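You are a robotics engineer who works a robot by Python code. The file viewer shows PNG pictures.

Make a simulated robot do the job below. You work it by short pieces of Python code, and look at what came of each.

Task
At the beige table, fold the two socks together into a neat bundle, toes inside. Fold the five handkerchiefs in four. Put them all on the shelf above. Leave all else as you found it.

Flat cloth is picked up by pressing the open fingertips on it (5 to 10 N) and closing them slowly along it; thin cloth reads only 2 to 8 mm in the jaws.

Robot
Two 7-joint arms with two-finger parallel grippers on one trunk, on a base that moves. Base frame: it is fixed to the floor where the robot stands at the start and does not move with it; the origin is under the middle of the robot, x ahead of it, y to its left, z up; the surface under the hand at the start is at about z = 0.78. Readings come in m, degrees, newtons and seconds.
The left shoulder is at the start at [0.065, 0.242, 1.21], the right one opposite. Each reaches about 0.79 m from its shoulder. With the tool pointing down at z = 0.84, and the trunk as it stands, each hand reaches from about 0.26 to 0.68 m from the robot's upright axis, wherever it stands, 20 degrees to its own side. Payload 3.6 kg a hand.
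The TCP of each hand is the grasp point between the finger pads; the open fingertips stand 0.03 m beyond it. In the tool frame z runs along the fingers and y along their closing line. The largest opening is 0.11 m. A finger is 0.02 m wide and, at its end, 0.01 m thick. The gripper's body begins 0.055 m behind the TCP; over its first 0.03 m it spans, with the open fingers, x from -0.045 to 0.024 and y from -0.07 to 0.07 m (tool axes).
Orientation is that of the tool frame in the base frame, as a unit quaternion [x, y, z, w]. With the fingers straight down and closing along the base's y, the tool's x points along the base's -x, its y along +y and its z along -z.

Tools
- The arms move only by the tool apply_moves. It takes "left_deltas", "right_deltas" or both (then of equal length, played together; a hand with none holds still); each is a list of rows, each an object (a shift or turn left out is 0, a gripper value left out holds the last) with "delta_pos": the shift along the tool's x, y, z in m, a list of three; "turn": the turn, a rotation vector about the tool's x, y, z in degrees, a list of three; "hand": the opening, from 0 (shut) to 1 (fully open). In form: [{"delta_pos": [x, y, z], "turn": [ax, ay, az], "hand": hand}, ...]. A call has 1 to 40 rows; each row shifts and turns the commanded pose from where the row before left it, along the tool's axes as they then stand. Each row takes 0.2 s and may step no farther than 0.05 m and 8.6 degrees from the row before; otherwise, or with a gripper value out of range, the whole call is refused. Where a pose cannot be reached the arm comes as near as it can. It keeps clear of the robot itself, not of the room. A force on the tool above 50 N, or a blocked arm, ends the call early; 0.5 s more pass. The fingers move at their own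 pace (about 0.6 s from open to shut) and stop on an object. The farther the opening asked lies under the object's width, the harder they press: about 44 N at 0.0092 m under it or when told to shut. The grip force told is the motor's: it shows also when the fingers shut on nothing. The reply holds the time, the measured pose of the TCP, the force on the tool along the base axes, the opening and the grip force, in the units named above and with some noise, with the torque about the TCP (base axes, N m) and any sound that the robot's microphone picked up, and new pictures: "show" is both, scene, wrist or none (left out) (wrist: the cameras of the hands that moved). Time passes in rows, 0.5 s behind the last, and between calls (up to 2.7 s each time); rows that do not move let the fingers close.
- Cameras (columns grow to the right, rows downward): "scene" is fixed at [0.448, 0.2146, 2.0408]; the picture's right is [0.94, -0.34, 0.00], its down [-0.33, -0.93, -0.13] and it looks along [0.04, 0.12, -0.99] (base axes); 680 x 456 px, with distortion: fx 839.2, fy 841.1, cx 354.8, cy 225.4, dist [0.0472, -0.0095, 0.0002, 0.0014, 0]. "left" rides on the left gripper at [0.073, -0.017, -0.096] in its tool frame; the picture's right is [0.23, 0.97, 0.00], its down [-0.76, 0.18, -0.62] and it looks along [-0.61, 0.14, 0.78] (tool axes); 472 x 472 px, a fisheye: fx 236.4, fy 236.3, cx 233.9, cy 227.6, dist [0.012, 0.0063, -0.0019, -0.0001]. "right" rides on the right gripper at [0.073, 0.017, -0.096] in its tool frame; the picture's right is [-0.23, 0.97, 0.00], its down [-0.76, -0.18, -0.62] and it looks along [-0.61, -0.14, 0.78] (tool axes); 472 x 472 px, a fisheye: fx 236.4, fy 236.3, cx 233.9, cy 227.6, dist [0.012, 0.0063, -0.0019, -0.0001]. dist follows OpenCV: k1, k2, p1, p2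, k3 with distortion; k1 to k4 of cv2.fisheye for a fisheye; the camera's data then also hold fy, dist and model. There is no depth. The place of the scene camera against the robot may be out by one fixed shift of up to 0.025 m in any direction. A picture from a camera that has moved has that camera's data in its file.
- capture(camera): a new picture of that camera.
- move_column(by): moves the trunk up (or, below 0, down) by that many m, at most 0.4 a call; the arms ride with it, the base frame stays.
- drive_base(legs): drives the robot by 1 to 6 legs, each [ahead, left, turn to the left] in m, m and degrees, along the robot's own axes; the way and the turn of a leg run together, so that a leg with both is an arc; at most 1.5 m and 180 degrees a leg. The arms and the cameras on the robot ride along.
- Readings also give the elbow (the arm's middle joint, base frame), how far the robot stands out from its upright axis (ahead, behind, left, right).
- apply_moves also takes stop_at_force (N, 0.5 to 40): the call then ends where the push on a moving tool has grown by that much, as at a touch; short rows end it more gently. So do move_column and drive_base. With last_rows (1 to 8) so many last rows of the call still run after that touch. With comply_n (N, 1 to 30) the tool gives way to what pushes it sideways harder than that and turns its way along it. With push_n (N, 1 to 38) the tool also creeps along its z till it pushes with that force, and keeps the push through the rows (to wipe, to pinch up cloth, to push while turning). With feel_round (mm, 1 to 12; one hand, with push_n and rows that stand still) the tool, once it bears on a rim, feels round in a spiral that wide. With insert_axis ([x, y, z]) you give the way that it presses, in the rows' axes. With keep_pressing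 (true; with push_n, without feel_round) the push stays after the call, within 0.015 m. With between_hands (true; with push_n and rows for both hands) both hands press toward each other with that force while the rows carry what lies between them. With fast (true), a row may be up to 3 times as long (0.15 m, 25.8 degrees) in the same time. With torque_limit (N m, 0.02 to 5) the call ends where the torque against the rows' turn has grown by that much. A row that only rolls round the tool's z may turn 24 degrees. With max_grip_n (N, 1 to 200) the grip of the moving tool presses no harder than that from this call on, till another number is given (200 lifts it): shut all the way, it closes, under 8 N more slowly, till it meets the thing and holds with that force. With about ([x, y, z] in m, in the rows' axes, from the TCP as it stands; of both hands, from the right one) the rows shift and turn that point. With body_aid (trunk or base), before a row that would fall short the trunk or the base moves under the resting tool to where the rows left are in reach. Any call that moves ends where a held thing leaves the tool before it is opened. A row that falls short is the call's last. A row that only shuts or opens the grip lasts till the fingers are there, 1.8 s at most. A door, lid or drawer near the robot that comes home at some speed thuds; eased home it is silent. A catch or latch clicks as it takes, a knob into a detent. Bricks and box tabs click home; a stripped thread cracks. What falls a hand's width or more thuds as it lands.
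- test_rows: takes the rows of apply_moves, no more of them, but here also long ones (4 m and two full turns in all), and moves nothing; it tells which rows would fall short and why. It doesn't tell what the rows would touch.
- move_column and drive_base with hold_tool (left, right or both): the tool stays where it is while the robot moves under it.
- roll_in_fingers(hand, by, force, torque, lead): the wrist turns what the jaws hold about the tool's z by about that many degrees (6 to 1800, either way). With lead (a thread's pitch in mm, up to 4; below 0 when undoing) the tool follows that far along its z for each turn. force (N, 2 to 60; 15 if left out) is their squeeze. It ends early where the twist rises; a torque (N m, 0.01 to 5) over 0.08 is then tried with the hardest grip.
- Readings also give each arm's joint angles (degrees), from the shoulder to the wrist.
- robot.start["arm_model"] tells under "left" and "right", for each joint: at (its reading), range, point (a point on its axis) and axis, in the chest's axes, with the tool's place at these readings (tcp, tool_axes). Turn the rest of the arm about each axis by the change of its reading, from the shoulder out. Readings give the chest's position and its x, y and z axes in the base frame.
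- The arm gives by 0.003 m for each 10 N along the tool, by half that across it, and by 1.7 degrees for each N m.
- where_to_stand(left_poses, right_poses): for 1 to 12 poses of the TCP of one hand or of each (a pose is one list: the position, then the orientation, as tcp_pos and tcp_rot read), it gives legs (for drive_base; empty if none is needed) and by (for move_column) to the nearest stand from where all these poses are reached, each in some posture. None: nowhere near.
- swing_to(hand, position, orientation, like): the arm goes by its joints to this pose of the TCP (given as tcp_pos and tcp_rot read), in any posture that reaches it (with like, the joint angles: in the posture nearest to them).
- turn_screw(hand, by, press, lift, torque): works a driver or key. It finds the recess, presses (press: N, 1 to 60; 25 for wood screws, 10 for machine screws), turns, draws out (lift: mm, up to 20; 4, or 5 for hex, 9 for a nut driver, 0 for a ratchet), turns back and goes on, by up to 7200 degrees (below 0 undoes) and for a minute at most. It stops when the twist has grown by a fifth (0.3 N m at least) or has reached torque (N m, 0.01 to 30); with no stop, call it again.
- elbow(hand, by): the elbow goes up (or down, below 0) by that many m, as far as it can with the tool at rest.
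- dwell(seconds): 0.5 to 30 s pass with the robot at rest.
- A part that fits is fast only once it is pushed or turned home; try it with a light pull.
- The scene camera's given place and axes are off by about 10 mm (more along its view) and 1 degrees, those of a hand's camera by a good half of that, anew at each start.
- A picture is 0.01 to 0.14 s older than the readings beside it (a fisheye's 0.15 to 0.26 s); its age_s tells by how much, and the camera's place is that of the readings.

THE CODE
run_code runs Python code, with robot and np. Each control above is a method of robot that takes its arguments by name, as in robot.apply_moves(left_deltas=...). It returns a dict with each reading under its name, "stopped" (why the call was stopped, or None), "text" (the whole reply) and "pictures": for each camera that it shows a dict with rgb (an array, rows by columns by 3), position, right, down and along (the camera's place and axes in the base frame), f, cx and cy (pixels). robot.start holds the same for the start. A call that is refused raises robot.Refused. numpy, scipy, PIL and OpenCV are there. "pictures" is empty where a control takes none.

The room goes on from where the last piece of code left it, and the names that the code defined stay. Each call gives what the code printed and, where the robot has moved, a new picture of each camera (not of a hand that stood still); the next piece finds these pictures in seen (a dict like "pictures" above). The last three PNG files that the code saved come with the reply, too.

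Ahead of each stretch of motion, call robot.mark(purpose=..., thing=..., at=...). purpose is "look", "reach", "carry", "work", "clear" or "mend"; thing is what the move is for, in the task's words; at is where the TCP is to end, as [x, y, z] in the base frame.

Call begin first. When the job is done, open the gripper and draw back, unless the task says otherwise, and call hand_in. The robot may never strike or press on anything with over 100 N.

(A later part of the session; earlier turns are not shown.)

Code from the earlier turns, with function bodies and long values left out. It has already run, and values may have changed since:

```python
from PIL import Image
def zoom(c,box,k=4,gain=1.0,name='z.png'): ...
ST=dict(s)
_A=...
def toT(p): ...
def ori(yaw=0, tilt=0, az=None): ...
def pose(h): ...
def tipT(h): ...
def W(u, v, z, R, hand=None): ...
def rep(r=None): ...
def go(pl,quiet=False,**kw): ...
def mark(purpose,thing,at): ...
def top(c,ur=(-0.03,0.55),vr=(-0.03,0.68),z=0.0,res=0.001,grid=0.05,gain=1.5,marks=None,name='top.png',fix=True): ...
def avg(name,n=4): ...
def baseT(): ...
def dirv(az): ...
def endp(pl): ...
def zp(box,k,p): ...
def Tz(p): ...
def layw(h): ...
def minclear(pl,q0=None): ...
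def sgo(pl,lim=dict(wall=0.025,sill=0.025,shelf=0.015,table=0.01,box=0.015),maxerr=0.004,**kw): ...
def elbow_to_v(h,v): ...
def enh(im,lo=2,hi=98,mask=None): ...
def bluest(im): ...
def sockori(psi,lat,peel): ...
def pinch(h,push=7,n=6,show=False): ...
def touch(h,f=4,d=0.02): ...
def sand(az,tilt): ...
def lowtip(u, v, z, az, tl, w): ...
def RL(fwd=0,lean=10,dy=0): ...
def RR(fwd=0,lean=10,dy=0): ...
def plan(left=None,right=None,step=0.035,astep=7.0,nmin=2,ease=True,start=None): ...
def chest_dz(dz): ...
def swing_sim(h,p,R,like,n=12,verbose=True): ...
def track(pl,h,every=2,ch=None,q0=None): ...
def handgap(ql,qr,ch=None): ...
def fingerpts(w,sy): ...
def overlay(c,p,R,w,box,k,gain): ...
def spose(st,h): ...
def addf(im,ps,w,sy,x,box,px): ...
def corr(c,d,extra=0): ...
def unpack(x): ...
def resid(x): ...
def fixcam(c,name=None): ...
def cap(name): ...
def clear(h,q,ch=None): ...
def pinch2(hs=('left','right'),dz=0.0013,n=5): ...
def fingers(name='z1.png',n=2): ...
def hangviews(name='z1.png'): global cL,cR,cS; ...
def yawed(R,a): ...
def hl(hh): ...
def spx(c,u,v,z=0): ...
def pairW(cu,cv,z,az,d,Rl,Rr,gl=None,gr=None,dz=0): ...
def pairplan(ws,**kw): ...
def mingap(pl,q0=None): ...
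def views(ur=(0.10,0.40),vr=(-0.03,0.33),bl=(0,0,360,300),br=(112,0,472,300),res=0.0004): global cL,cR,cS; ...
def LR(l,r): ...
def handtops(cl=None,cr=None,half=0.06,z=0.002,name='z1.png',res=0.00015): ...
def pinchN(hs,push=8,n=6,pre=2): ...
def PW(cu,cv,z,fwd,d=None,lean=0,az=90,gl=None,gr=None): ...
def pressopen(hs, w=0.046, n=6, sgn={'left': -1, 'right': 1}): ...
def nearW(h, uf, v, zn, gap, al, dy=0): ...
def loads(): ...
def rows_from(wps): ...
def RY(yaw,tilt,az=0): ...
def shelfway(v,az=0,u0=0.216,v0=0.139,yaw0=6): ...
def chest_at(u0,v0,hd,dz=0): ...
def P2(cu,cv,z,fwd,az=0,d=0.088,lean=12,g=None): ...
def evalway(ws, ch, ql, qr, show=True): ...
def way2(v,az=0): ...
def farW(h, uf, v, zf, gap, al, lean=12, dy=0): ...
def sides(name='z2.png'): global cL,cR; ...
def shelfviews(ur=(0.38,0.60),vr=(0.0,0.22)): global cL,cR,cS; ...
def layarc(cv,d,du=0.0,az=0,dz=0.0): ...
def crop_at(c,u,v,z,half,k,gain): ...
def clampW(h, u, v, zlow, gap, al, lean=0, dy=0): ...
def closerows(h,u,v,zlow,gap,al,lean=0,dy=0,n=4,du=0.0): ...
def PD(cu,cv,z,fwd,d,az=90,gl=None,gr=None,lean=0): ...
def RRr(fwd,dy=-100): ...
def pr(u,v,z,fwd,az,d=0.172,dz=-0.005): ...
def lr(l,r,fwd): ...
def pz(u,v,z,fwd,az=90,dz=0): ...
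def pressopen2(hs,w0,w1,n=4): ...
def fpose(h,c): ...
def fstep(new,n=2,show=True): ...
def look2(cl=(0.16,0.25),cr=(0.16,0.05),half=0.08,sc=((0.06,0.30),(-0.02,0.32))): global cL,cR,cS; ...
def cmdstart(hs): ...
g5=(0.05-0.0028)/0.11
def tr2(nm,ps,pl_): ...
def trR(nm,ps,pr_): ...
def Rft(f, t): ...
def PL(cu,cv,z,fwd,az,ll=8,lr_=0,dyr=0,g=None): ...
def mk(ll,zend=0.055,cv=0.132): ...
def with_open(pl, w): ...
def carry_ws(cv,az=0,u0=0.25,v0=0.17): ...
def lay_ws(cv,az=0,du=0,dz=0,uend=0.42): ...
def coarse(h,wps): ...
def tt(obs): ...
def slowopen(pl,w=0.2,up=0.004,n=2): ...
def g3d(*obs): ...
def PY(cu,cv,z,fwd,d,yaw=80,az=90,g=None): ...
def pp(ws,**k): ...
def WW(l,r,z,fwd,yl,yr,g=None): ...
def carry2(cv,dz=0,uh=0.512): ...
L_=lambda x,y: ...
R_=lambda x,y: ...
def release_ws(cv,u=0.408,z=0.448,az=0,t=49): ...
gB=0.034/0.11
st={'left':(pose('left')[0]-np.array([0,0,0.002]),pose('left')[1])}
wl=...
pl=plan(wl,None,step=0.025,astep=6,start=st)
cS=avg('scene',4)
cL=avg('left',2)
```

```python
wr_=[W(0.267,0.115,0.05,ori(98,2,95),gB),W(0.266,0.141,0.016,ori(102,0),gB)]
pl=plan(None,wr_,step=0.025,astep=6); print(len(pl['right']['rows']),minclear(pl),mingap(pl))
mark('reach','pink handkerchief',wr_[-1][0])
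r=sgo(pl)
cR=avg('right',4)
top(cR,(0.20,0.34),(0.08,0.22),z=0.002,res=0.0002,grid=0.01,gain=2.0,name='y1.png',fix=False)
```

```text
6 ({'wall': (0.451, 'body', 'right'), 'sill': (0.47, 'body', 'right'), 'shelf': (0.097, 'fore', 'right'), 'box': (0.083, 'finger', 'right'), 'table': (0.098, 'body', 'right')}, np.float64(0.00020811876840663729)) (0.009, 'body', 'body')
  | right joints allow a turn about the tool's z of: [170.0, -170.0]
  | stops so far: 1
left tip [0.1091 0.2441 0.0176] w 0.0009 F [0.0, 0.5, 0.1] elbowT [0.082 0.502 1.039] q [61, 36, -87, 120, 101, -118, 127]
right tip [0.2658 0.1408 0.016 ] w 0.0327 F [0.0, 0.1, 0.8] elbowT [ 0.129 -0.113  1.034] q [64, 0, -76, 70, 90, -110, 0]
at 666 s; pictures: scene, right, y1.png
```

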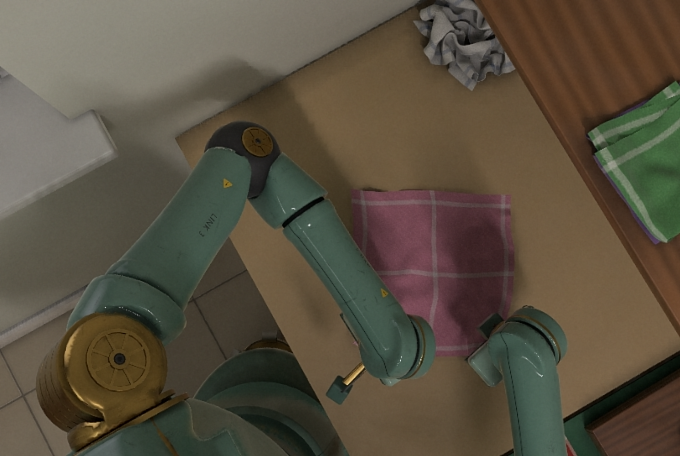

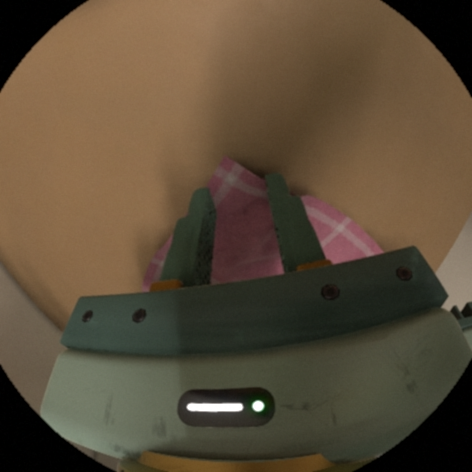

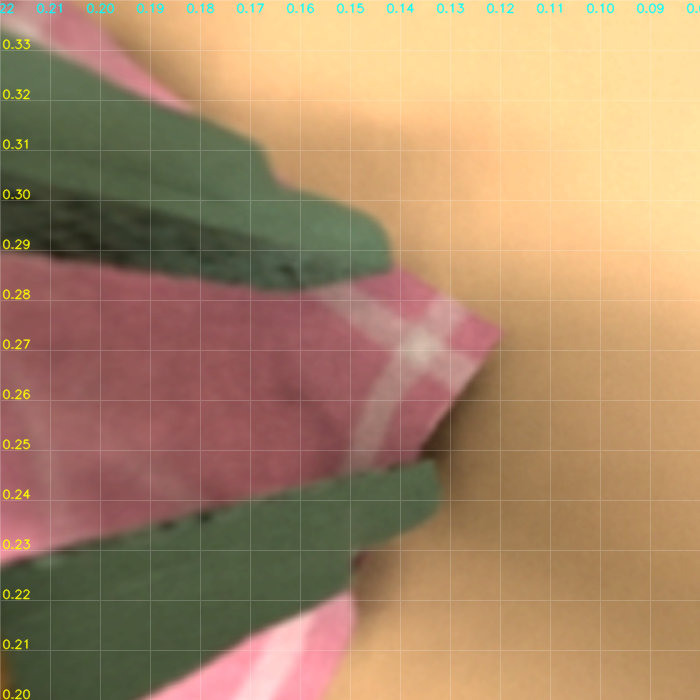

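```python
wr_=[W(0.267,0.1435,0.0022,ori(102,0),gB)]
pl=plan(None,wr_,step=0.01,astep=6)
mark('reach','pink handkerchief',wr_[-1][0])
r=sgo(pl,quiet=True)
r=pinchN(['right'])
rep()
cap('scene');cS=avg('scene',3); sides()
print(np.linalg.norm(tipT('left')-tipT('right')))
```

```text
right pinch: w 0.0019 grip 43.6 tip [0.267  0.1436 0.0005] F [-0.1, 0.6, 6.0] None
took 7.9
left tip [0.1086 0.2442 0.0173] w 0.0008 F [0.5, 0.2, 0.1] elbowT [0.081 0.502 1.039] q [61, 36, -87, 120, 101, -118, 127]
right tip [0.267  0.1436 0.0005] w 0.0019 F [-0.1, 0.6, 6.0] elbowT [ 0.123 -0.107  1.028] q [63, -1, -77, 68, 87, -106, -4]
0.18838222595092224
at 675 s; pictures: scene, right, z2.png
```

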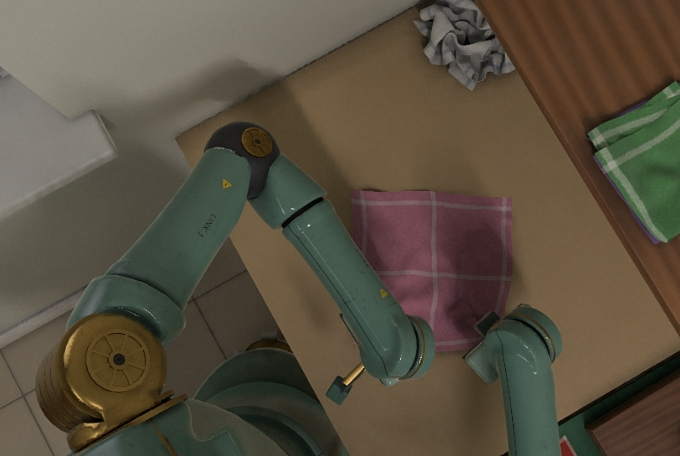

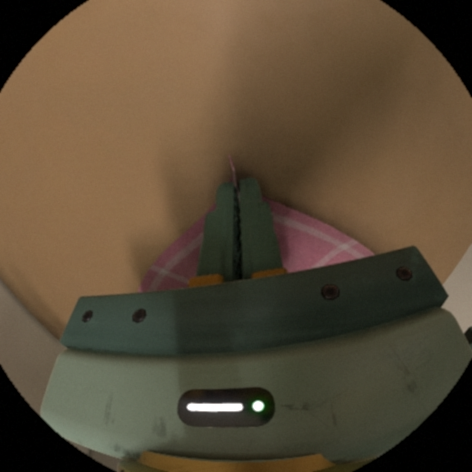

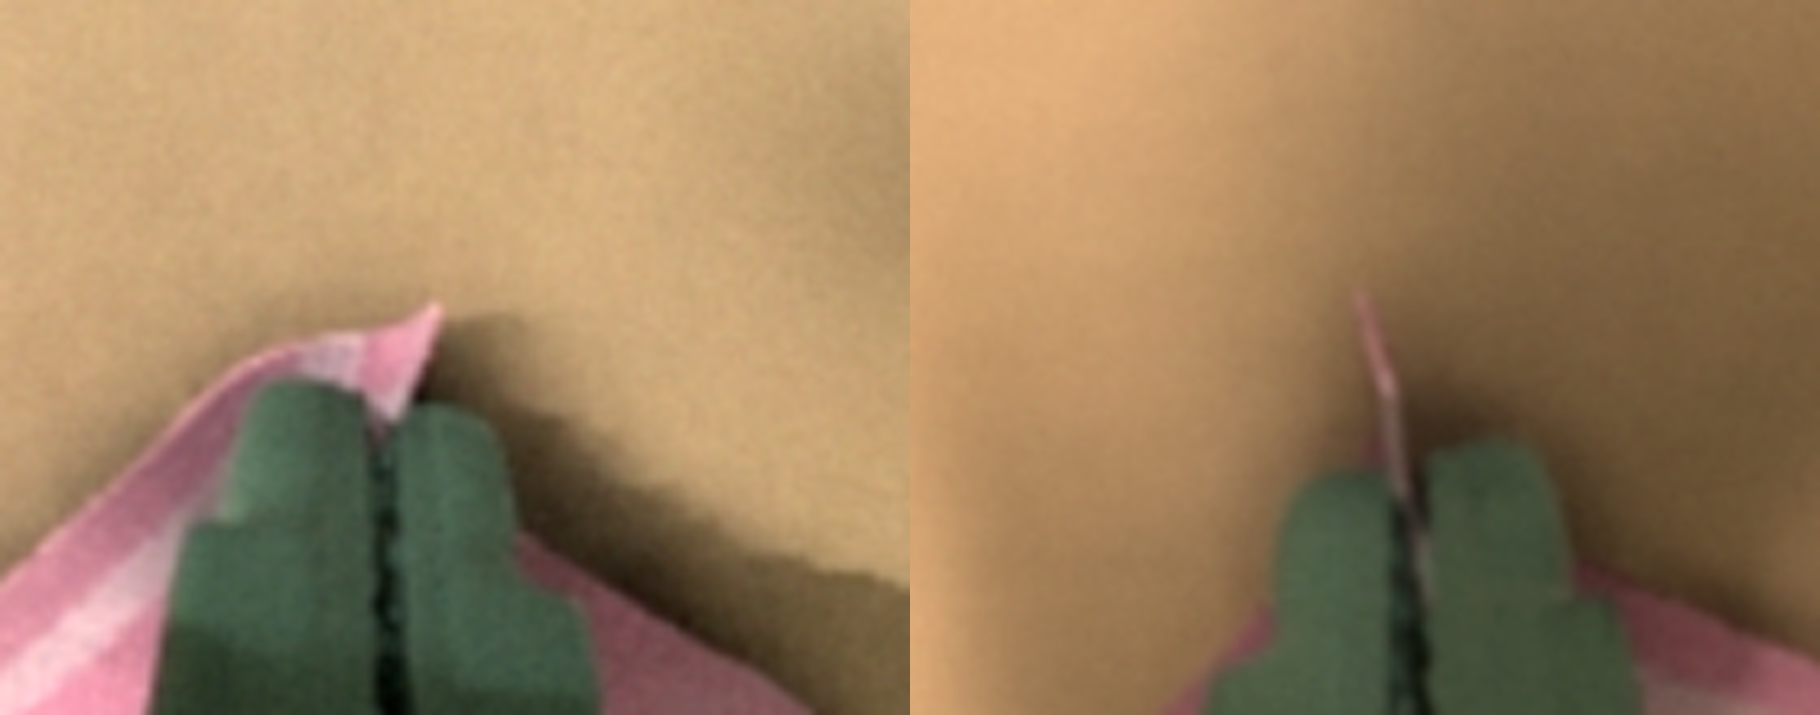

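```python
DG=0.197
def over_ws(d,cv=0.145,yaw=76):
    return [PY(u,cv,z,f,d,yaw) for u,z,f in [(0.04,0.222,-35),(-0.027,0.20,-46),(-0.035,0.165,-46),(-0.035,0.12,-42),(0.01,0.112,-34),(0.10,0.095,-20),(0.22,0.075,-5),(0.305,0.058,3)]]
up=[PY(0.19,0.19,0.045,0,0.192,54,143),PY(0.185,0.168,0.13,-5,DG,64,120),PY(0.12,0.147,0.226,-20,DG,74,96)]
over=over_ws(DG)
st={h:pose(h) for h in ('left','right')}; st['right']=(st['right'][0]-np.array([0,0,0.0018]),st['right'][1])
pl=pp(up+over,step=0.035,astep=7.5,start=st)
print(len(pl['left']['rows']),minclear(pl),mingap(pl)); track(pl,'left',3)
tl=np.array([toT(p+0.03*R[:,2]) for p,R in zip(pl['left']['p'],pl['left']['R'])]); tr=np.array([toT(p+0.03*R[:,2]) for p,R in zip(pl['right']['p'],pl['right']['R'])]); print(np.linalg.norm(tl-tr,axis=1).round(3))
```

```text
30 ({'wall': (0.038, 'upper', 'left'), 'sill': (0.043, 'upper', 'left'), 'shelf': (0.073, 'fore', 'right'), 'box': (0.057, 'finger', 'right'), 'table': (0.081, 'body', 'right')}, np.float64(0.00022287787857872506)) (0.008, 'body', 'body')
0 [  61.   36.  -87.  120.  101. -118.  127.] [0.08  0.501 1.039] 0.072 0.079 0.0
3 [  61.   43.  -81.  130.   96. -114.  117.] [0.062 0.537 1.055] 0.043 0.043 0.0
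6 [  69.   44.  -76.  130.  112. -117.   94.] [0.078 0.542 1.088] 0.067 0.038 0.0
9 [  78.   44.  -73.  128.  134. -123.   76.] [0.097 0.539 1.126] 0.096 0.041 0.0
12 [  85.   41.  -73.  124.  154. -129.   64.] [0.113 0.526 1.152] 0.121 0.054 0.0
15 [  81.   41.  -77.  128.  163. -125.   60.] [0.109 0.525 1.132] 0.11 0.055 0.0001
18 [  65.   41.  -80.  132.  151. -120.   57.] [0.078 0.529 1.067] 0.063 0.051 0.0
21 [  63.   41.  -78.  127.  136. -124.   53.] [0.076 0.525 1.059] 0.061 0.055 0.0
24 [  63.   37.  -72.  117.  124. -128.   46.] [0.084 0.511 1.055] 0.073 0.069 0.0
27 [  60.   32.  -64.  104.  108. -127.   32.] [0.09  0.485 1.037] 0.086 0.095 0.0
30 [  58.   25.  -59.   90.   94. -122.   17.] [0.098 0.454 1.025] 0.106 0.126 0.0
[0.189 0.189 0.191 0.193 0.194 0.194 0.195 0.197 0.198 0.199 0.198 0.198
 0.197 0.197 0.197 0.197 0.197 0.197 0.197 0.197 0.197 0.197 0.197 0.197
 0.197 0.197 0.197 0.197 0.197 0.197 0.197]
at 675 s; pictures: none, as the robot has not moved
```

```python
mark('work','pink handkerchief',over[-1][1][0])
pl=pp(up+over[:2],step=0.035,astep=7.5,start=st)
r=sgo(pl)
ok=abs(ST['left_force'][1]-ST['right_force'][1])<5 and ST['left_width']>0.0004
if ok:
    pl=pp(over[2:],step=0.03,astep=7); r=sgo(pl)
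views(ur=(0.06,0.38),vr=(-0.02,0.32))
```

```text
| right hand out of reach, approached as far as the arm can: row 18 (row 18: the arm would meet the robot's body; short by 0.003 m and 1.0 degrees)
  | left joints allow a turn about the tool's z of: [240.0, -160.0]
  | right joints allow a turn about the tool's z of: [0.0, 0.0]
  | stops so far: 1
left tip [-0.027   0.2437  0.1994] w 0.0008 F [1.4, -2.3, -0.7] elbowT [0.091 0.529 1.093] q [71, 42, -77, 133, 160, -122, 61]
right tip [-0.024   0.0479  0.2004] w 0.0019 F [0.0, 1.5, 0.7] elbowT [ 0.148 -0.243  1.115] q [81, 24, -87, 124, 153, -106, 58]
  | left joints allow a turn about the tool's z of: [190.0, -150.0]
  | right joints allow a turn about the tool's z of: [150.0, -190.0]
  | stops so far: 1
left tip [0.3045 0.2429 0.0574] w 0.0008 F [0.0, -1.5, 0.4] elbowT [0.095 0.451 1.018] q [56, 24, -56, 91, 93, -124, 17]
right tip [0.3043 0.0471 0.0572] w 0.0019 F [-0.3, 1.0, 0.3] elbowT [ 0.144 -0.199  1.073] q [72, 16, -80, 82, 97, -107, 22]
at 683 s; pictures: scene, right, left, z1.png, top.png
```

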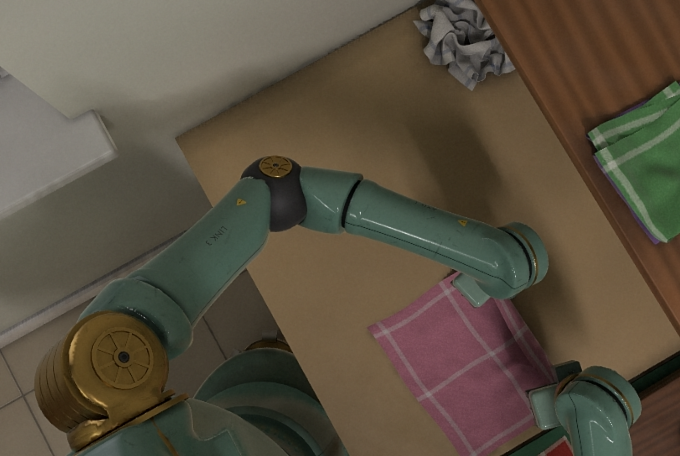

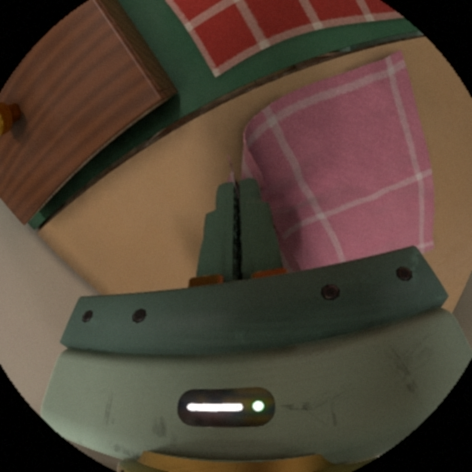

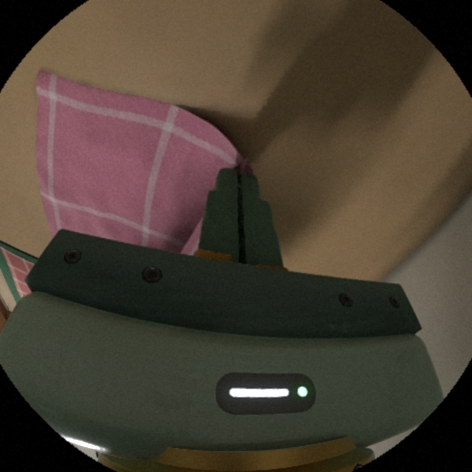

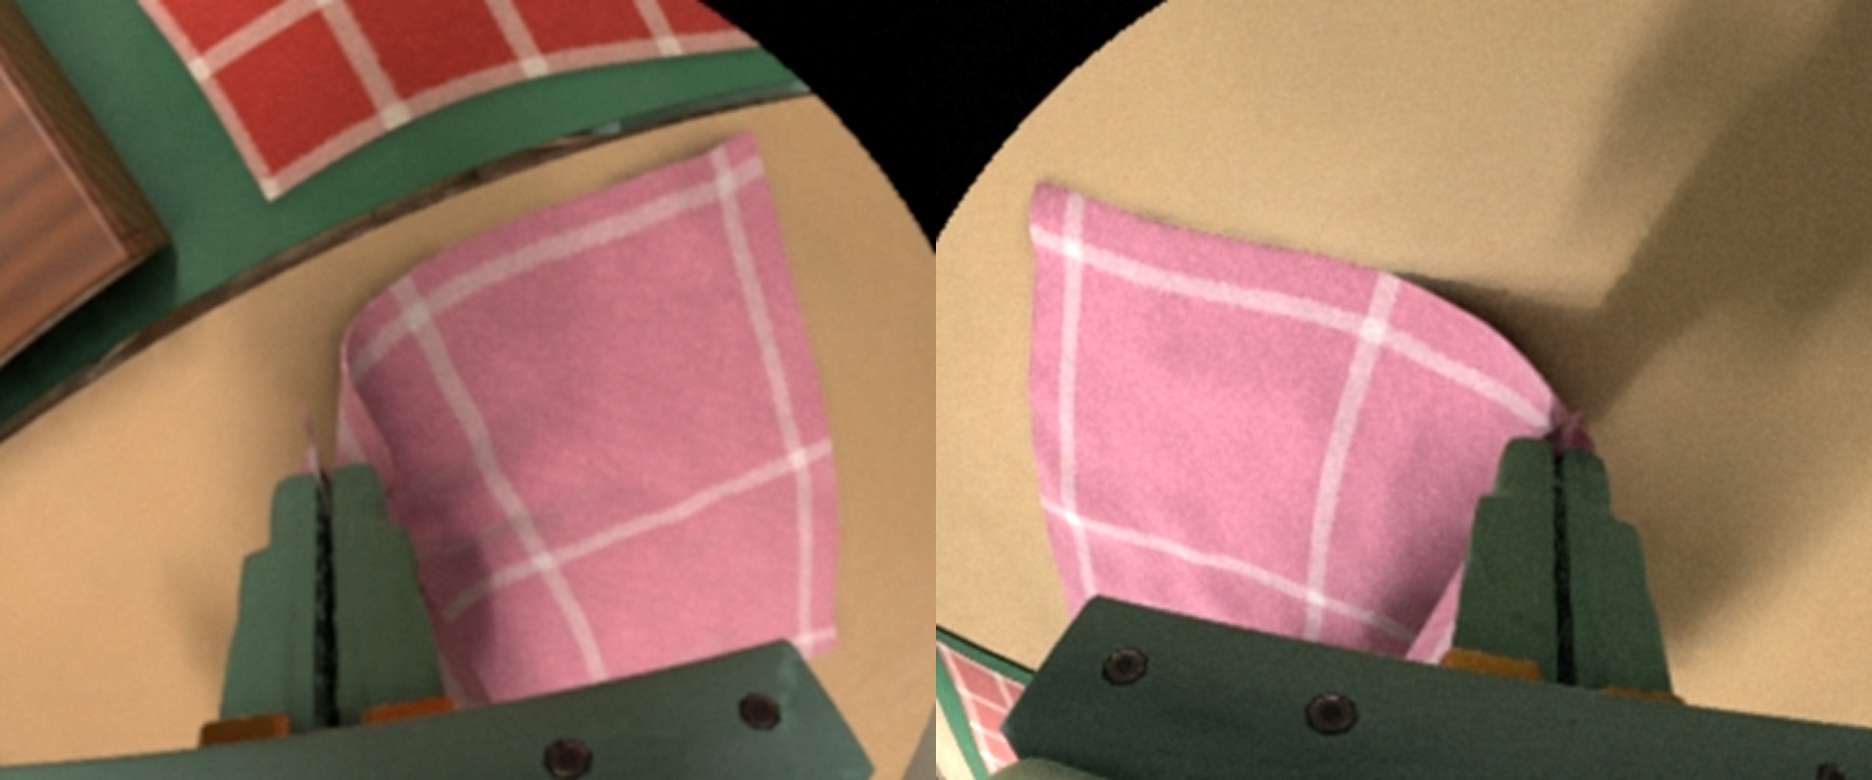

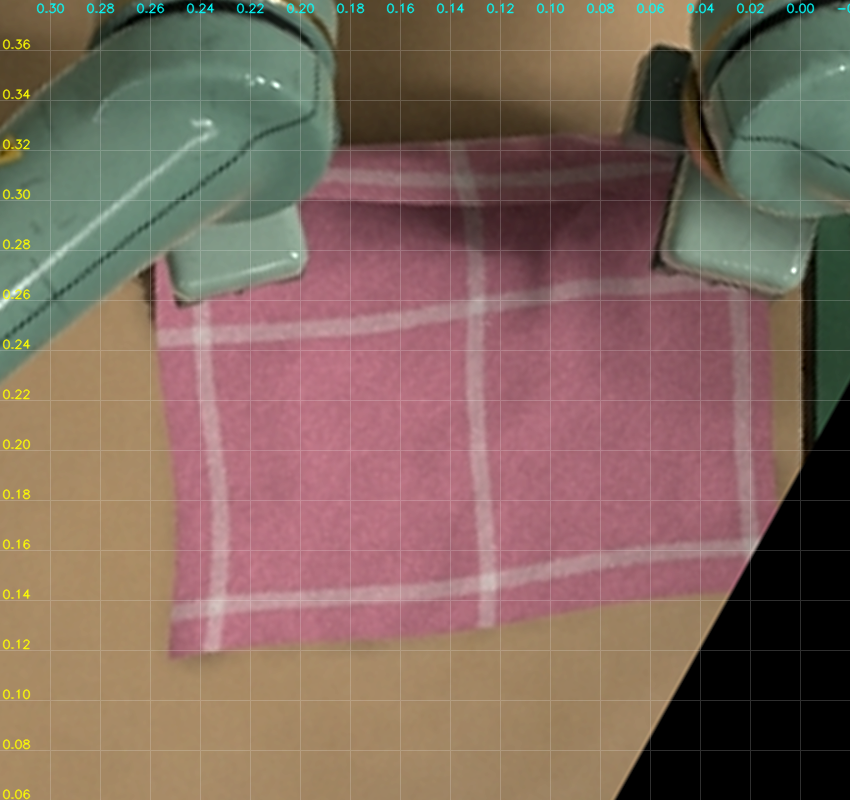

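```python
fb=[WW((0.262,0.240),(0.268,0.044),0.064,-4,-74,74),WW((0.205,0.235),(0.218,0.039),0.056,-8,-64,66),WW((0.157,0.231),(0.175,0.036),0.038,-8,-52,58),WW((0.139,0.229),(0.159,0.035),0.021,-4,-44,52)]
pl=pp(fb,step=0.02,astep=6)
print(len(pl['left']['rows']),minclear(pl),mingap(pl))
mark('work','pink handkerchief',fb[-1][1][0])
r=sgo(pl)
look2(cl=(0.16,0.23),cr=(0.18,0.05),half=0.08,sc=((0.08,0.32),(-0.02,0.32)))
```

```text
11 ({'wall': (0.082, 'upper', 'left'), 'sill': (0.049, 'upper', 'left'), 'shelf': (0.09, 'fore', 'right'), 'box': (0.057, 'finger', 'right'), 'table': (0.098, 'body', 'left')}, np.float64(7.807202129184141e-05)) (0.032, 'body', 'body')
  | left joints allow a turn about the tool's z of: [250.0, -100.0]
  | right joints allow a turn about the tool's z of: [110.0, -240.0]
  | stops so far: 1
left tip [0.1395 0.2291 0.0208] w 0.0009 F [0.4, -0.1, 0.2] elbowT [0.049 0.498 1.   ] q [49, 35, -70, 118, 96, -123, 72]
right tip [0.1588 0.0342 0.0205] w 0.0019 F [0.0, 0.4, 0.8] elbowT [ 0.121 -0.247  1.055] q [68, 25, -91, 108, 98, -105, 65]
at 685 s; pictures: scene, right, left, z1.png, top.png
```

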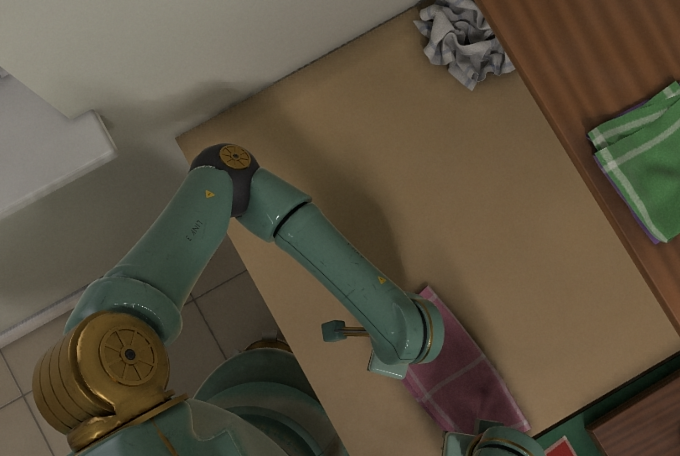

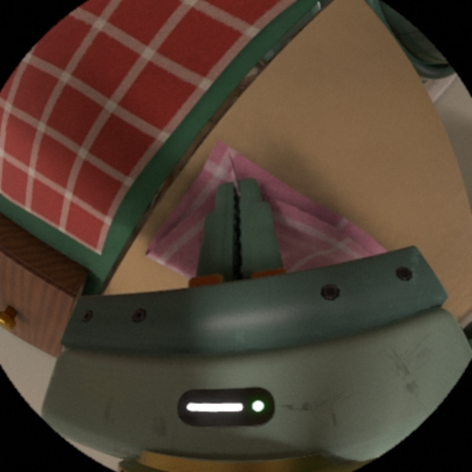

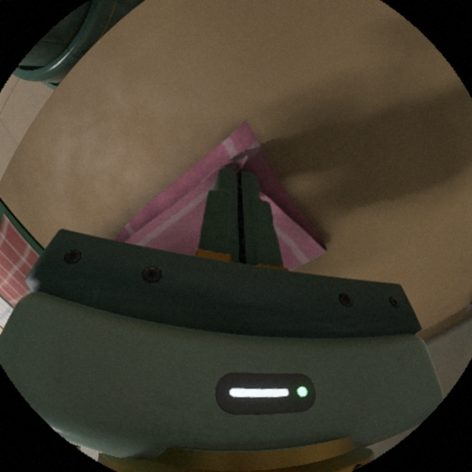

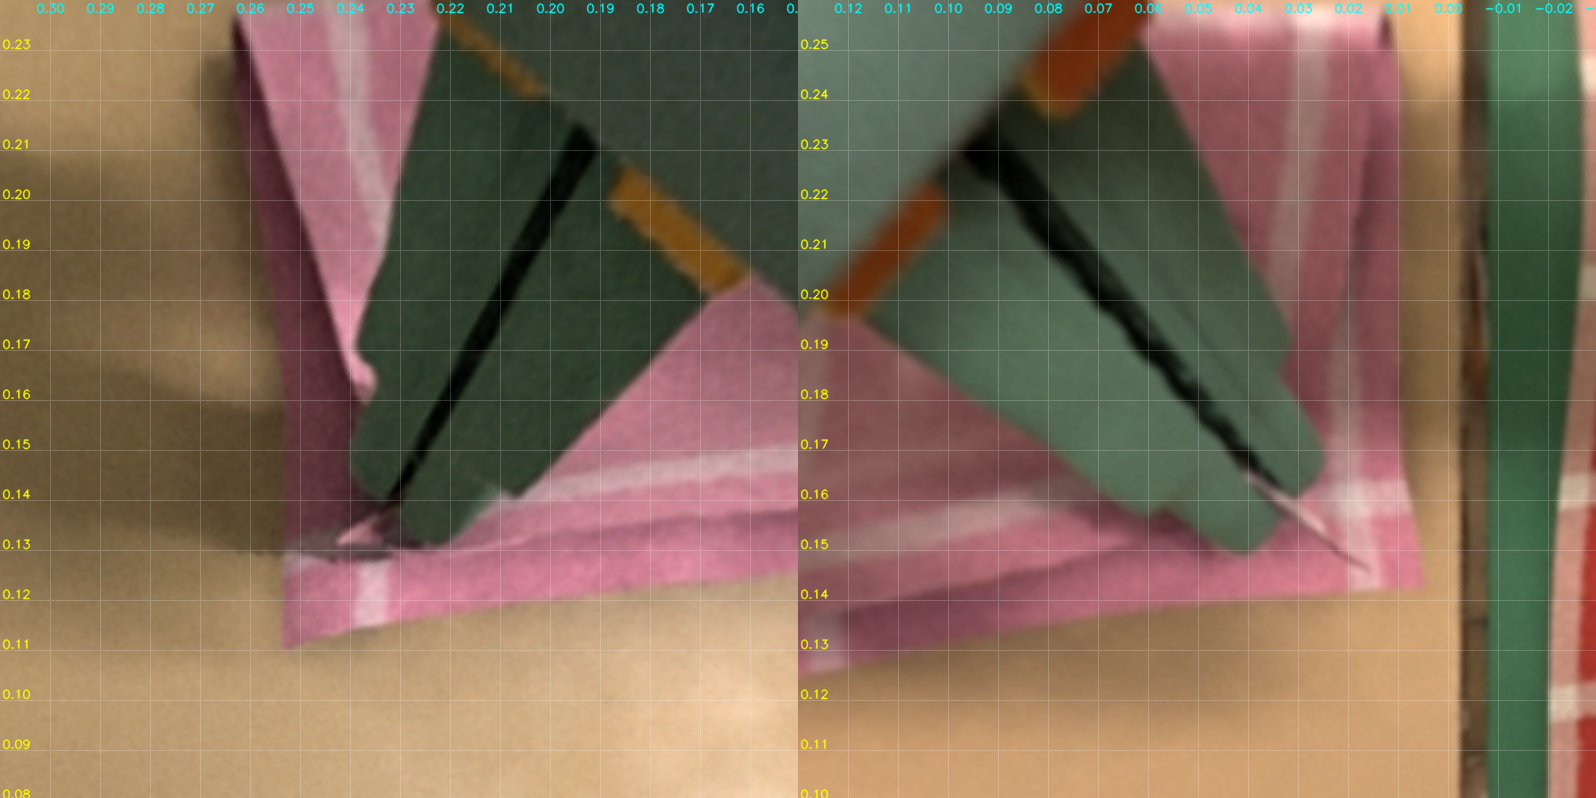

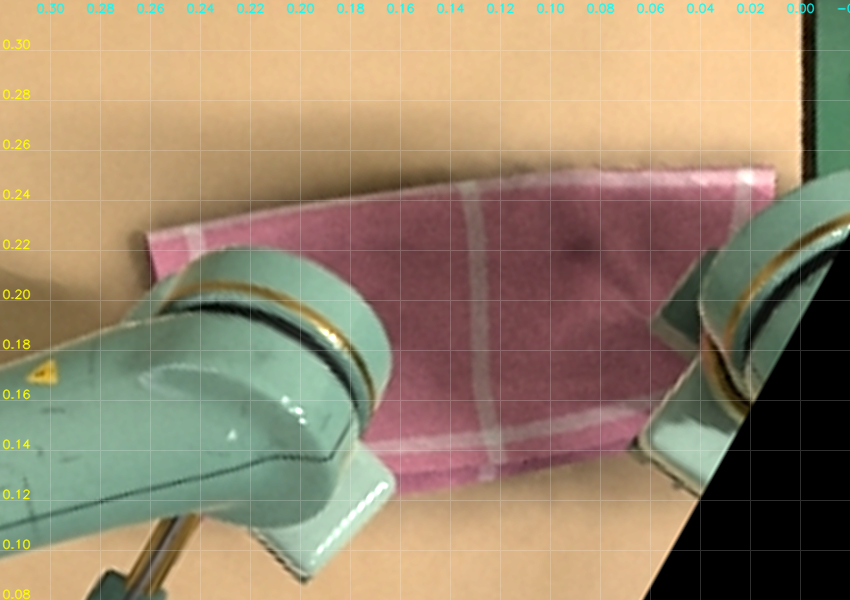

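```python
fb=[WW((0.134,0.229),(0.160,0.033),0.007,-3,-40,50)]
pl=pp(fb,step=0.008,astep=6)
mark('work','pink handkerchief',fb[-1][1][0])
r=sgo(pl,quiet=True)
rel=[WW((0.134,0.229),(0.160,0.033),0.020,-3,-40,51),WW((0.134,0.226),(0.168,0.038),0.05,-1,-34,66)]
st={h:(pose(h)[0]+np.array([0,0,0.002]),pose(h)[1]) for h in ('left','right')}
pl=slowopen(pp(rel,step=0.02,astep=7,start=st),w=0.3,up=0.002,n=3)
mark('clear','pink handkerchief',rel[-1][1][0])
r=go(pl)
look2(cl=(0.16,0.23),cr=(0.18,0.05),half=0.08,sc=((0.08,0.32),(-0.02,0.32)))
```

```text
| left joints allow a turn about the tool's z of: [270.0, -80.0]
  | right joints allow a turn about the tool's z of: [120.0, -230.0]
  | stops so far: 1
left tip [0.1342 0.2259 0.0495] w 0.0328 F [0.0, 0.1, 0.1] elbowT [0.058 0.502 1.013] q [52, 36, -71, 124, 99, -126, 89]
right tip [0.1682 0.0379 0.0497] w 0.0329 F [0.0, -0.2, 0.7] elbowT [ 0.126 -0.248  1.067] q [71, 26, -89, 112, 99, -108, 55]
at 689 s; pictures: scene, right, left, z1.png, top.png
```

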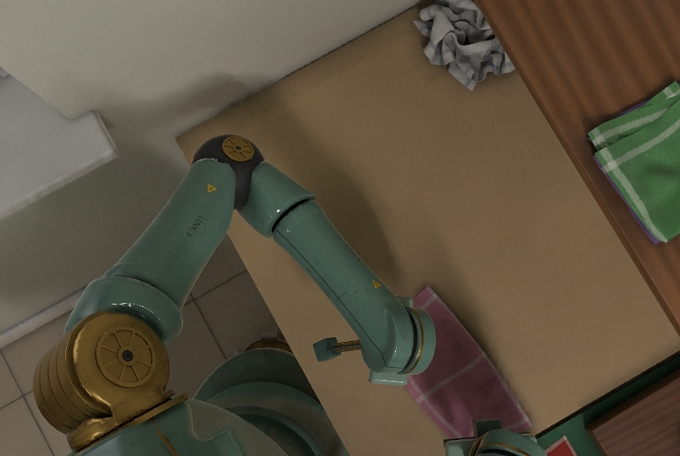

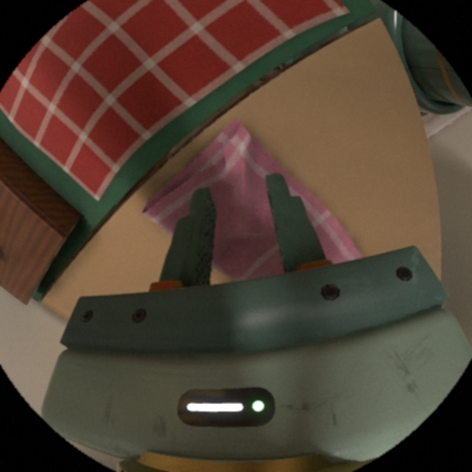

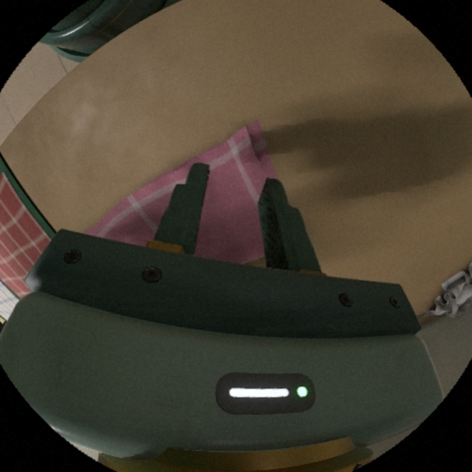

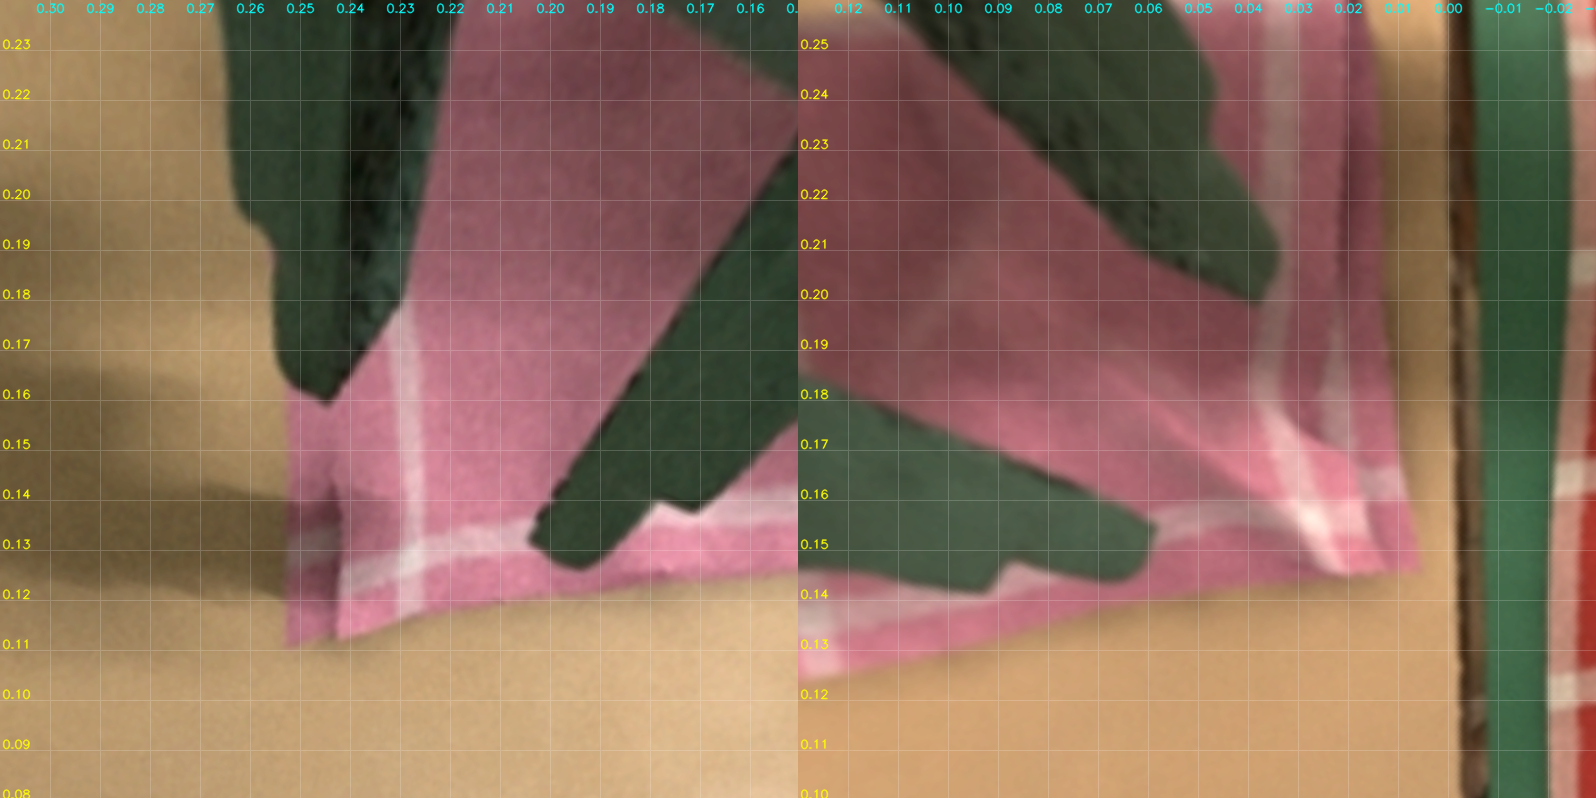

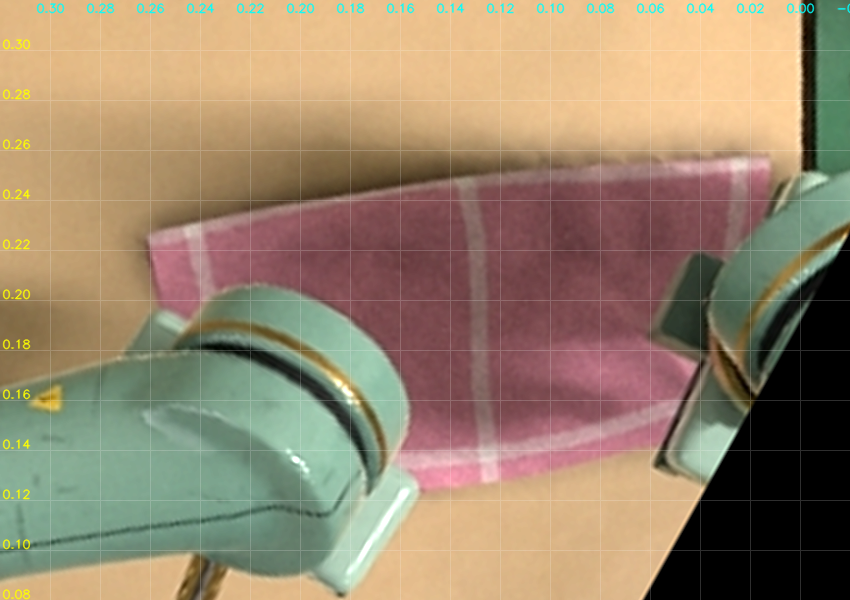

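```python
print(baseT())
```

```text
[-0.20589274  0.10112046  0.        ]
at 689 s; pictures: none, as the robot has not moved
```

```python
print(_A['left']['rng'].T)
D2=0.088; LN=12
def shelfway(cv,az,v0,hd,dz=0):
    # robot-relative low part, then over the shelf
    def rel(a,l): 
        c,s=np.cos(np.radians(hd)),np.sin(np.radians(hd)); return -0.205+a*c-l*s,v0+a*s+l*c
    p0=rel(0.46,0.03)
    e=dirv(az); c=np.array([0.468,cv])
    at=lambda u: c+e*(u-0.468)
    p2=at(0.315); p1=(np.array(p0)+p2)/2
    ws=[P2(*p0,0.24,24,hd,d=D2,lean=LN),P2(*p1,0.38,46,(hd+az)/2,d=D2,lean=LN),P2(*p2,0.53+dz,59,az,d=D2,lean=LN),P2(*at(0.42),0.578+dz,66,az,d=D2,lean=LN),P2(*at(0.528),0.556+dz,69,az,d=D2,lean=LN)]
    lay=[P2(*at(u),z+dz,t,az,d=D2,lean=LN) for u,z,t in [(0.521,0.537,68),(0.49,0.528,65),(0.451,0.504,60),(0.423,0.471,53),(0.410,0.448,49)]]
    rl=[P2(*at(u),z+dz,49,az,d=D2,lean=LN) for u,z in [(0.398,0.459),(0.372,0.482),(0.345,0.505)]]
    return ws,lay,rl
qL0=np.array([62,25,-45,110,95,-130,10.]); qR0=np.array([80,5,-65,100,95,-120,25.])
import itertools
for v0,hd,az in [(0.101,0,10),(0.101,0,20),(0.15,10,10),(0.15,10,20),(0.13,20,10),(0.13,20,20),(0.17,20,15),(0.12,30,20),(0.20,10,10),(0.20,5,10)]:
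    ch=chest_at(-0.205,v0,hd); ws,lay,rl=shelfway(0.395,az,v0,hd)
    print(v0,hd,az,end=''); out,g,Q=evalway(ws+lay+rl,ch,qL0,qR0)
```

```text
[[ -66.  -23. -147.    2. -164. -164. -172.]
 [ 170.  147.  147.  144.  164.  164.  172.]]
0.101 0 10  L (np.float64(0.0), np.float64(0.507), {'wall': (0.003, 'upper'), 'sill': (0.09, 'upper'), 'shelf': (0.029, 'finger')}) R (np.float64(0.833), np.float64(0.601), (0.039, 'body')) gap (0.035, 'body', 'body')
0.101 0 20  L (np.float64(0.0), np.float64(0.496), {'wall': (0.015, 'upper'), 'sill': (0.108, 'upper'), 'shelf': (0.03, 'finger')}) R (np.float64(0.19), np.float64(0.601), (0.035, 'body')) gap (0.034, 'body', 'body')
0.15 10 10  L (np.float64(0.0), np.float64(0.536), {'wall': (-0.013, 'upper'), 'sill': (0.027, 'upper'), 'shelf': (0.029, 'finger')}) R (np.float64(0.0), np.float64(0.602), (0.046, 'body')) gap (0.035, 'body', 'body')
0.15 10 20  L (np.float64(0.0), np.float64(0.525), {'wall': (-0.002, 'upper'), 'sill': (0.027, 'upper'), 'shelf': (0.031, 'finger')}) R (np.float64(1.514), np.float64(0.603), (0.047, 'finger')) gap (0.035, 'body', 'body')
0.13 20 10  L (np.float64(0.0), np.float64(0.578), {'wall': (-0.004, 'upper'), 'sill': (-0.027, 'upper'), 'shelf': (0.029, 'finger')}) R (np.float64(0.0), np.float64(0.573), (0.046, 'body')) gap (0.035, 'body', 'body')
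0.13 20 20  L (np.float64(0.0), np.float64(0.567), {'wall': (-0.003, 'upper'), 'sill': (-0.027, 'upper'), 'shelf': (0.031, 'finger')}) R (np.float64(0.0), np.float64(0.577), (0.033, 'body')) gap (0.035, 'body', 'body')
0.17 20 15  L (np.float64(0.0), np.float64(0.569), {'wall': (-0.043, 'upper'), 'sill': (-0.027, 'upper'), 'shelf': (0.03, 'finger')}) R (np.float64(0.0), np.float64(0.552), (0.039, 'body')) gap (0.035, 'body', 'body')
0.12 30 20  L (np.float64(0.92), np.float64(0.603), {'wall': (-0.017, 'upper'), 'sill': (-0.03, 'upper'), 'shelf': (0.073, 'body')}) R (np.float64(0.0), np.float64(0.544), (0.012, 'upper')) gap (0.034, 'body', 'body')
0.2 10 10  L (np.float64(0.0), np.float64(0.536), {'wall': (-0.044, 'upper'), 'sill': (0.011, 'upper'), 'shelf': (0.028, 'finger')}) R (np.float64(0.0), np.float64(0.577), (0.046, 'body')) gap (0.035, 'body', 'body')
0.2 5 10  L (np.float64(0.0), np.float64(0.513), {'wall': (-0.045, 'upper'), 'sill': (0.032, 'upper'), 'shelf': (0.029, 'finger')}) R (np.float64(0.0), np.float64(0.593), (0.046, 'body')) gap (0.035, 'body', 'body')
at 689 s; pictures: none, as the robot has not moved
```

```python
AZ=95; C2=(0.187,0.1325); D2=0.088; LN=12.5
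tgt=P2(*C2,0.026,0,AZ,d=D2,lean=LN,g=g5)
wl=[W(0.132,0.20,0.052,ori(-22,5)),W(0.136,0.155,0.042,ori(-5,11)),tgt[0]]
wr_=[W(0.205,0.06,0.055,ori(110,6)),W(0.232,0.105,0.044,ori(160,12)),tgt[1]]
pl=plan(wl,wr_,step=0.03,astep=8.3)
print(len(pl['left']['rows']),minclear(pl),mingap(pl))
mark('reach','pink handkerchief',tgt[1][0])
assert mingap(pl)[0]>0.02
r=sgo(pl)
cL=avg('left',3); cR=avg('right',3); cap('scene'); cS=avg('scene',2)
a=top(cL,(0.09,0.29),(0.0,0.28),z=0.002,res=0.00031,grid=0.02,gain=2.2,name=None,fix=False)
b=top(cR,(0.09,0.29),(0.0,0.28),z=0.002,res=0.00031,grid=0.02,gain=2.0,name=None,fix=False)
Image.fromarray(np.hstack([a,b])).save('y1.png')
```

```text
17 ({'wall': (0.078, 'upper', 'left'), 'sill': (0.053, 'upper', 'left'), 'shelf': (0.118, 'fore', 'right'), 'box': (0.1, 'cam', 'right'), 'table': (0.103, 'body', 'left')}, np.float64(0.0001923680279561857)) (0.031, 'body', 'body')
  | left joints allow a turn about the tool's z of: [310.0, -60.0]
  | right joints allow a turn about the tool's z of: [290.0, -90.0]
  | stops so far: 1
left tip [0.1436 0.1291 0.0263] w 0.0459 F [0.0, 0.0, 0.3] elbowT [0.074 0.409 0.976] q [50, 17, -80, 116, 81, -131, 139]
right tip [0.2305 0.1368 0.0254] w 0.0482 F [-0.1, -0.2, 0.9] elbowT [ 0.134 -0.107  1.043] q [66, -1, -77, 67, 106, -117, -80]
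at 693 s; pictures: scene, right, left, y1.png
```

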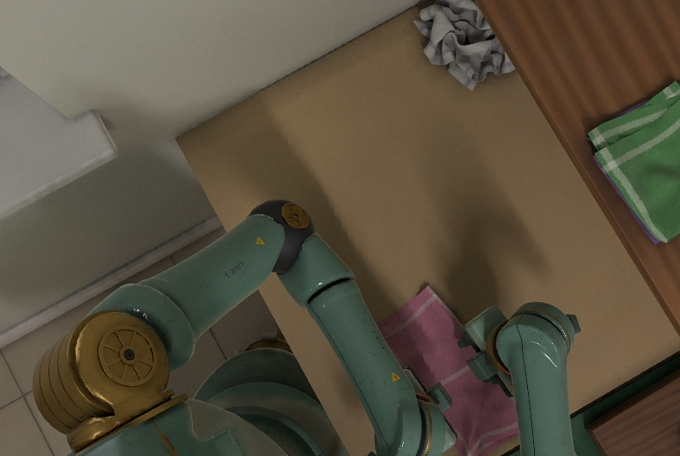

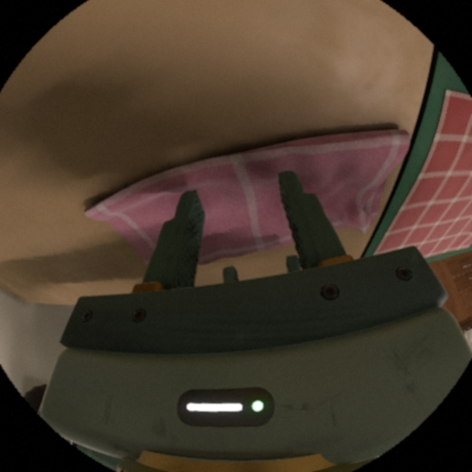

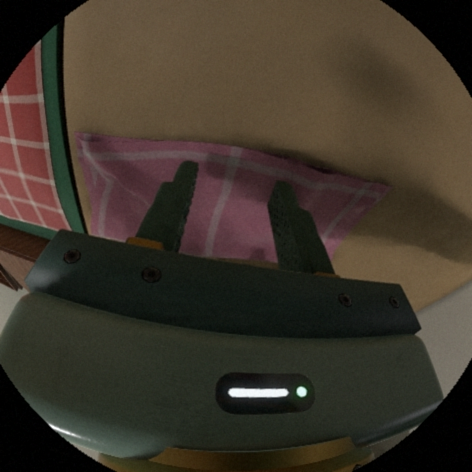

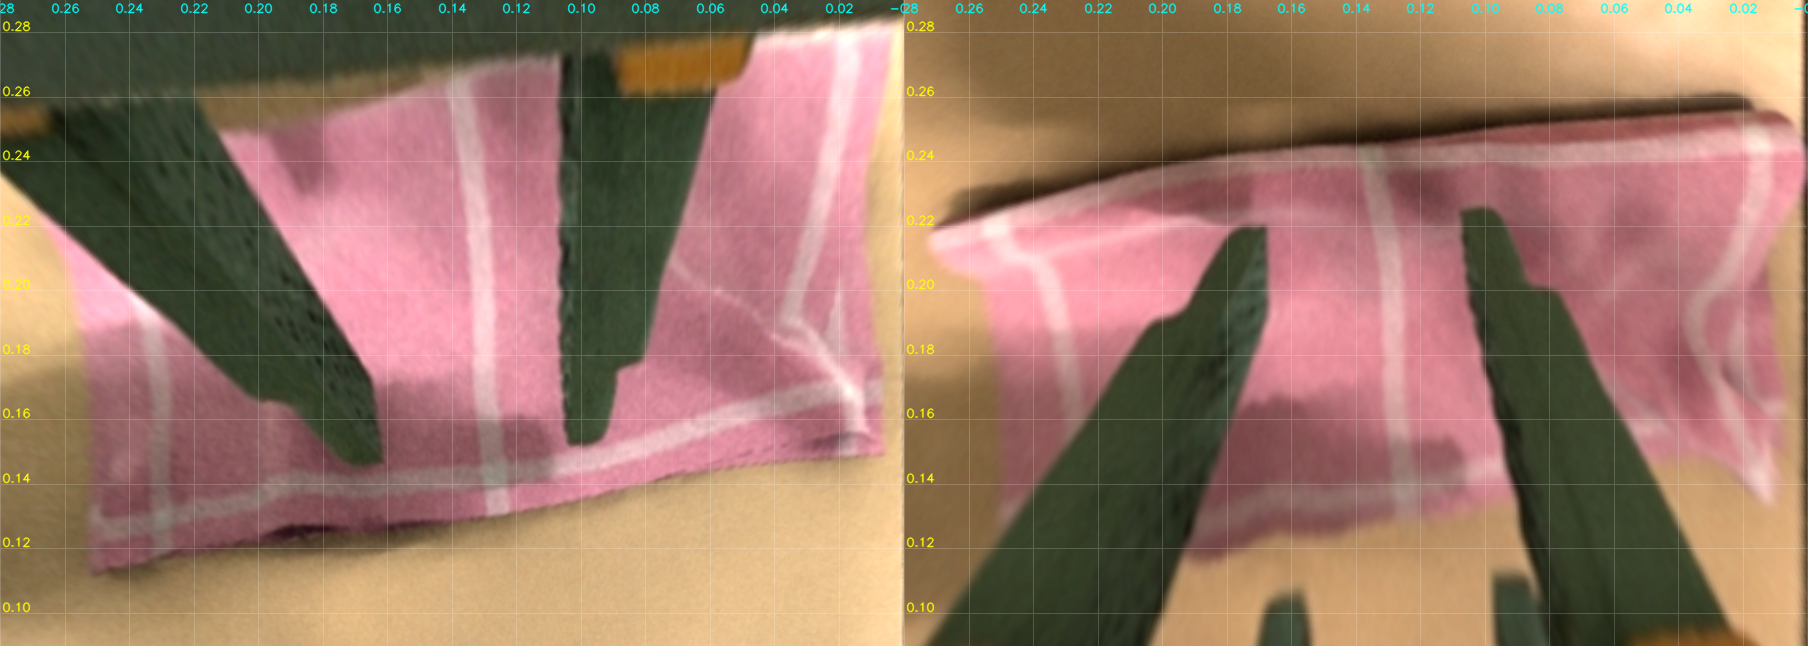

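```python
D2=0.0855; C2=(0.1885,0.1328)
tgt=P2(*C2,0.0052,0,AZ,d=D2,lean=LN,g=g5)
pl=pp([tgt],step=0.012)
mark('reach','pink handkerchief',tgt[1][0])
r=sgo(pl,quiet=True)
r=pinchN(['left','right'])
cL=avg('left',3); cR=avg('right',3)
Image.fromarray(np.hstack([zoom(cL,(80,100,400,280),2.9,2.2,None),zoom(cR,(80,100,400,280),2.9,2.0,None)])).save('z2.png')
```

```text
left pinch: w 0.0019 grip 29.9 tip [0.1474 0.1281 0.0047] F [-0.4, 0.9, 8.3] None
right pinch: w 0.0025 grip 44.1 tip [0.2299 0.1365 0.0028] F [0.1, 0.2, 9.0] None
took 3.3
at 698 s; pictures: scene, right, left, z2.png
```

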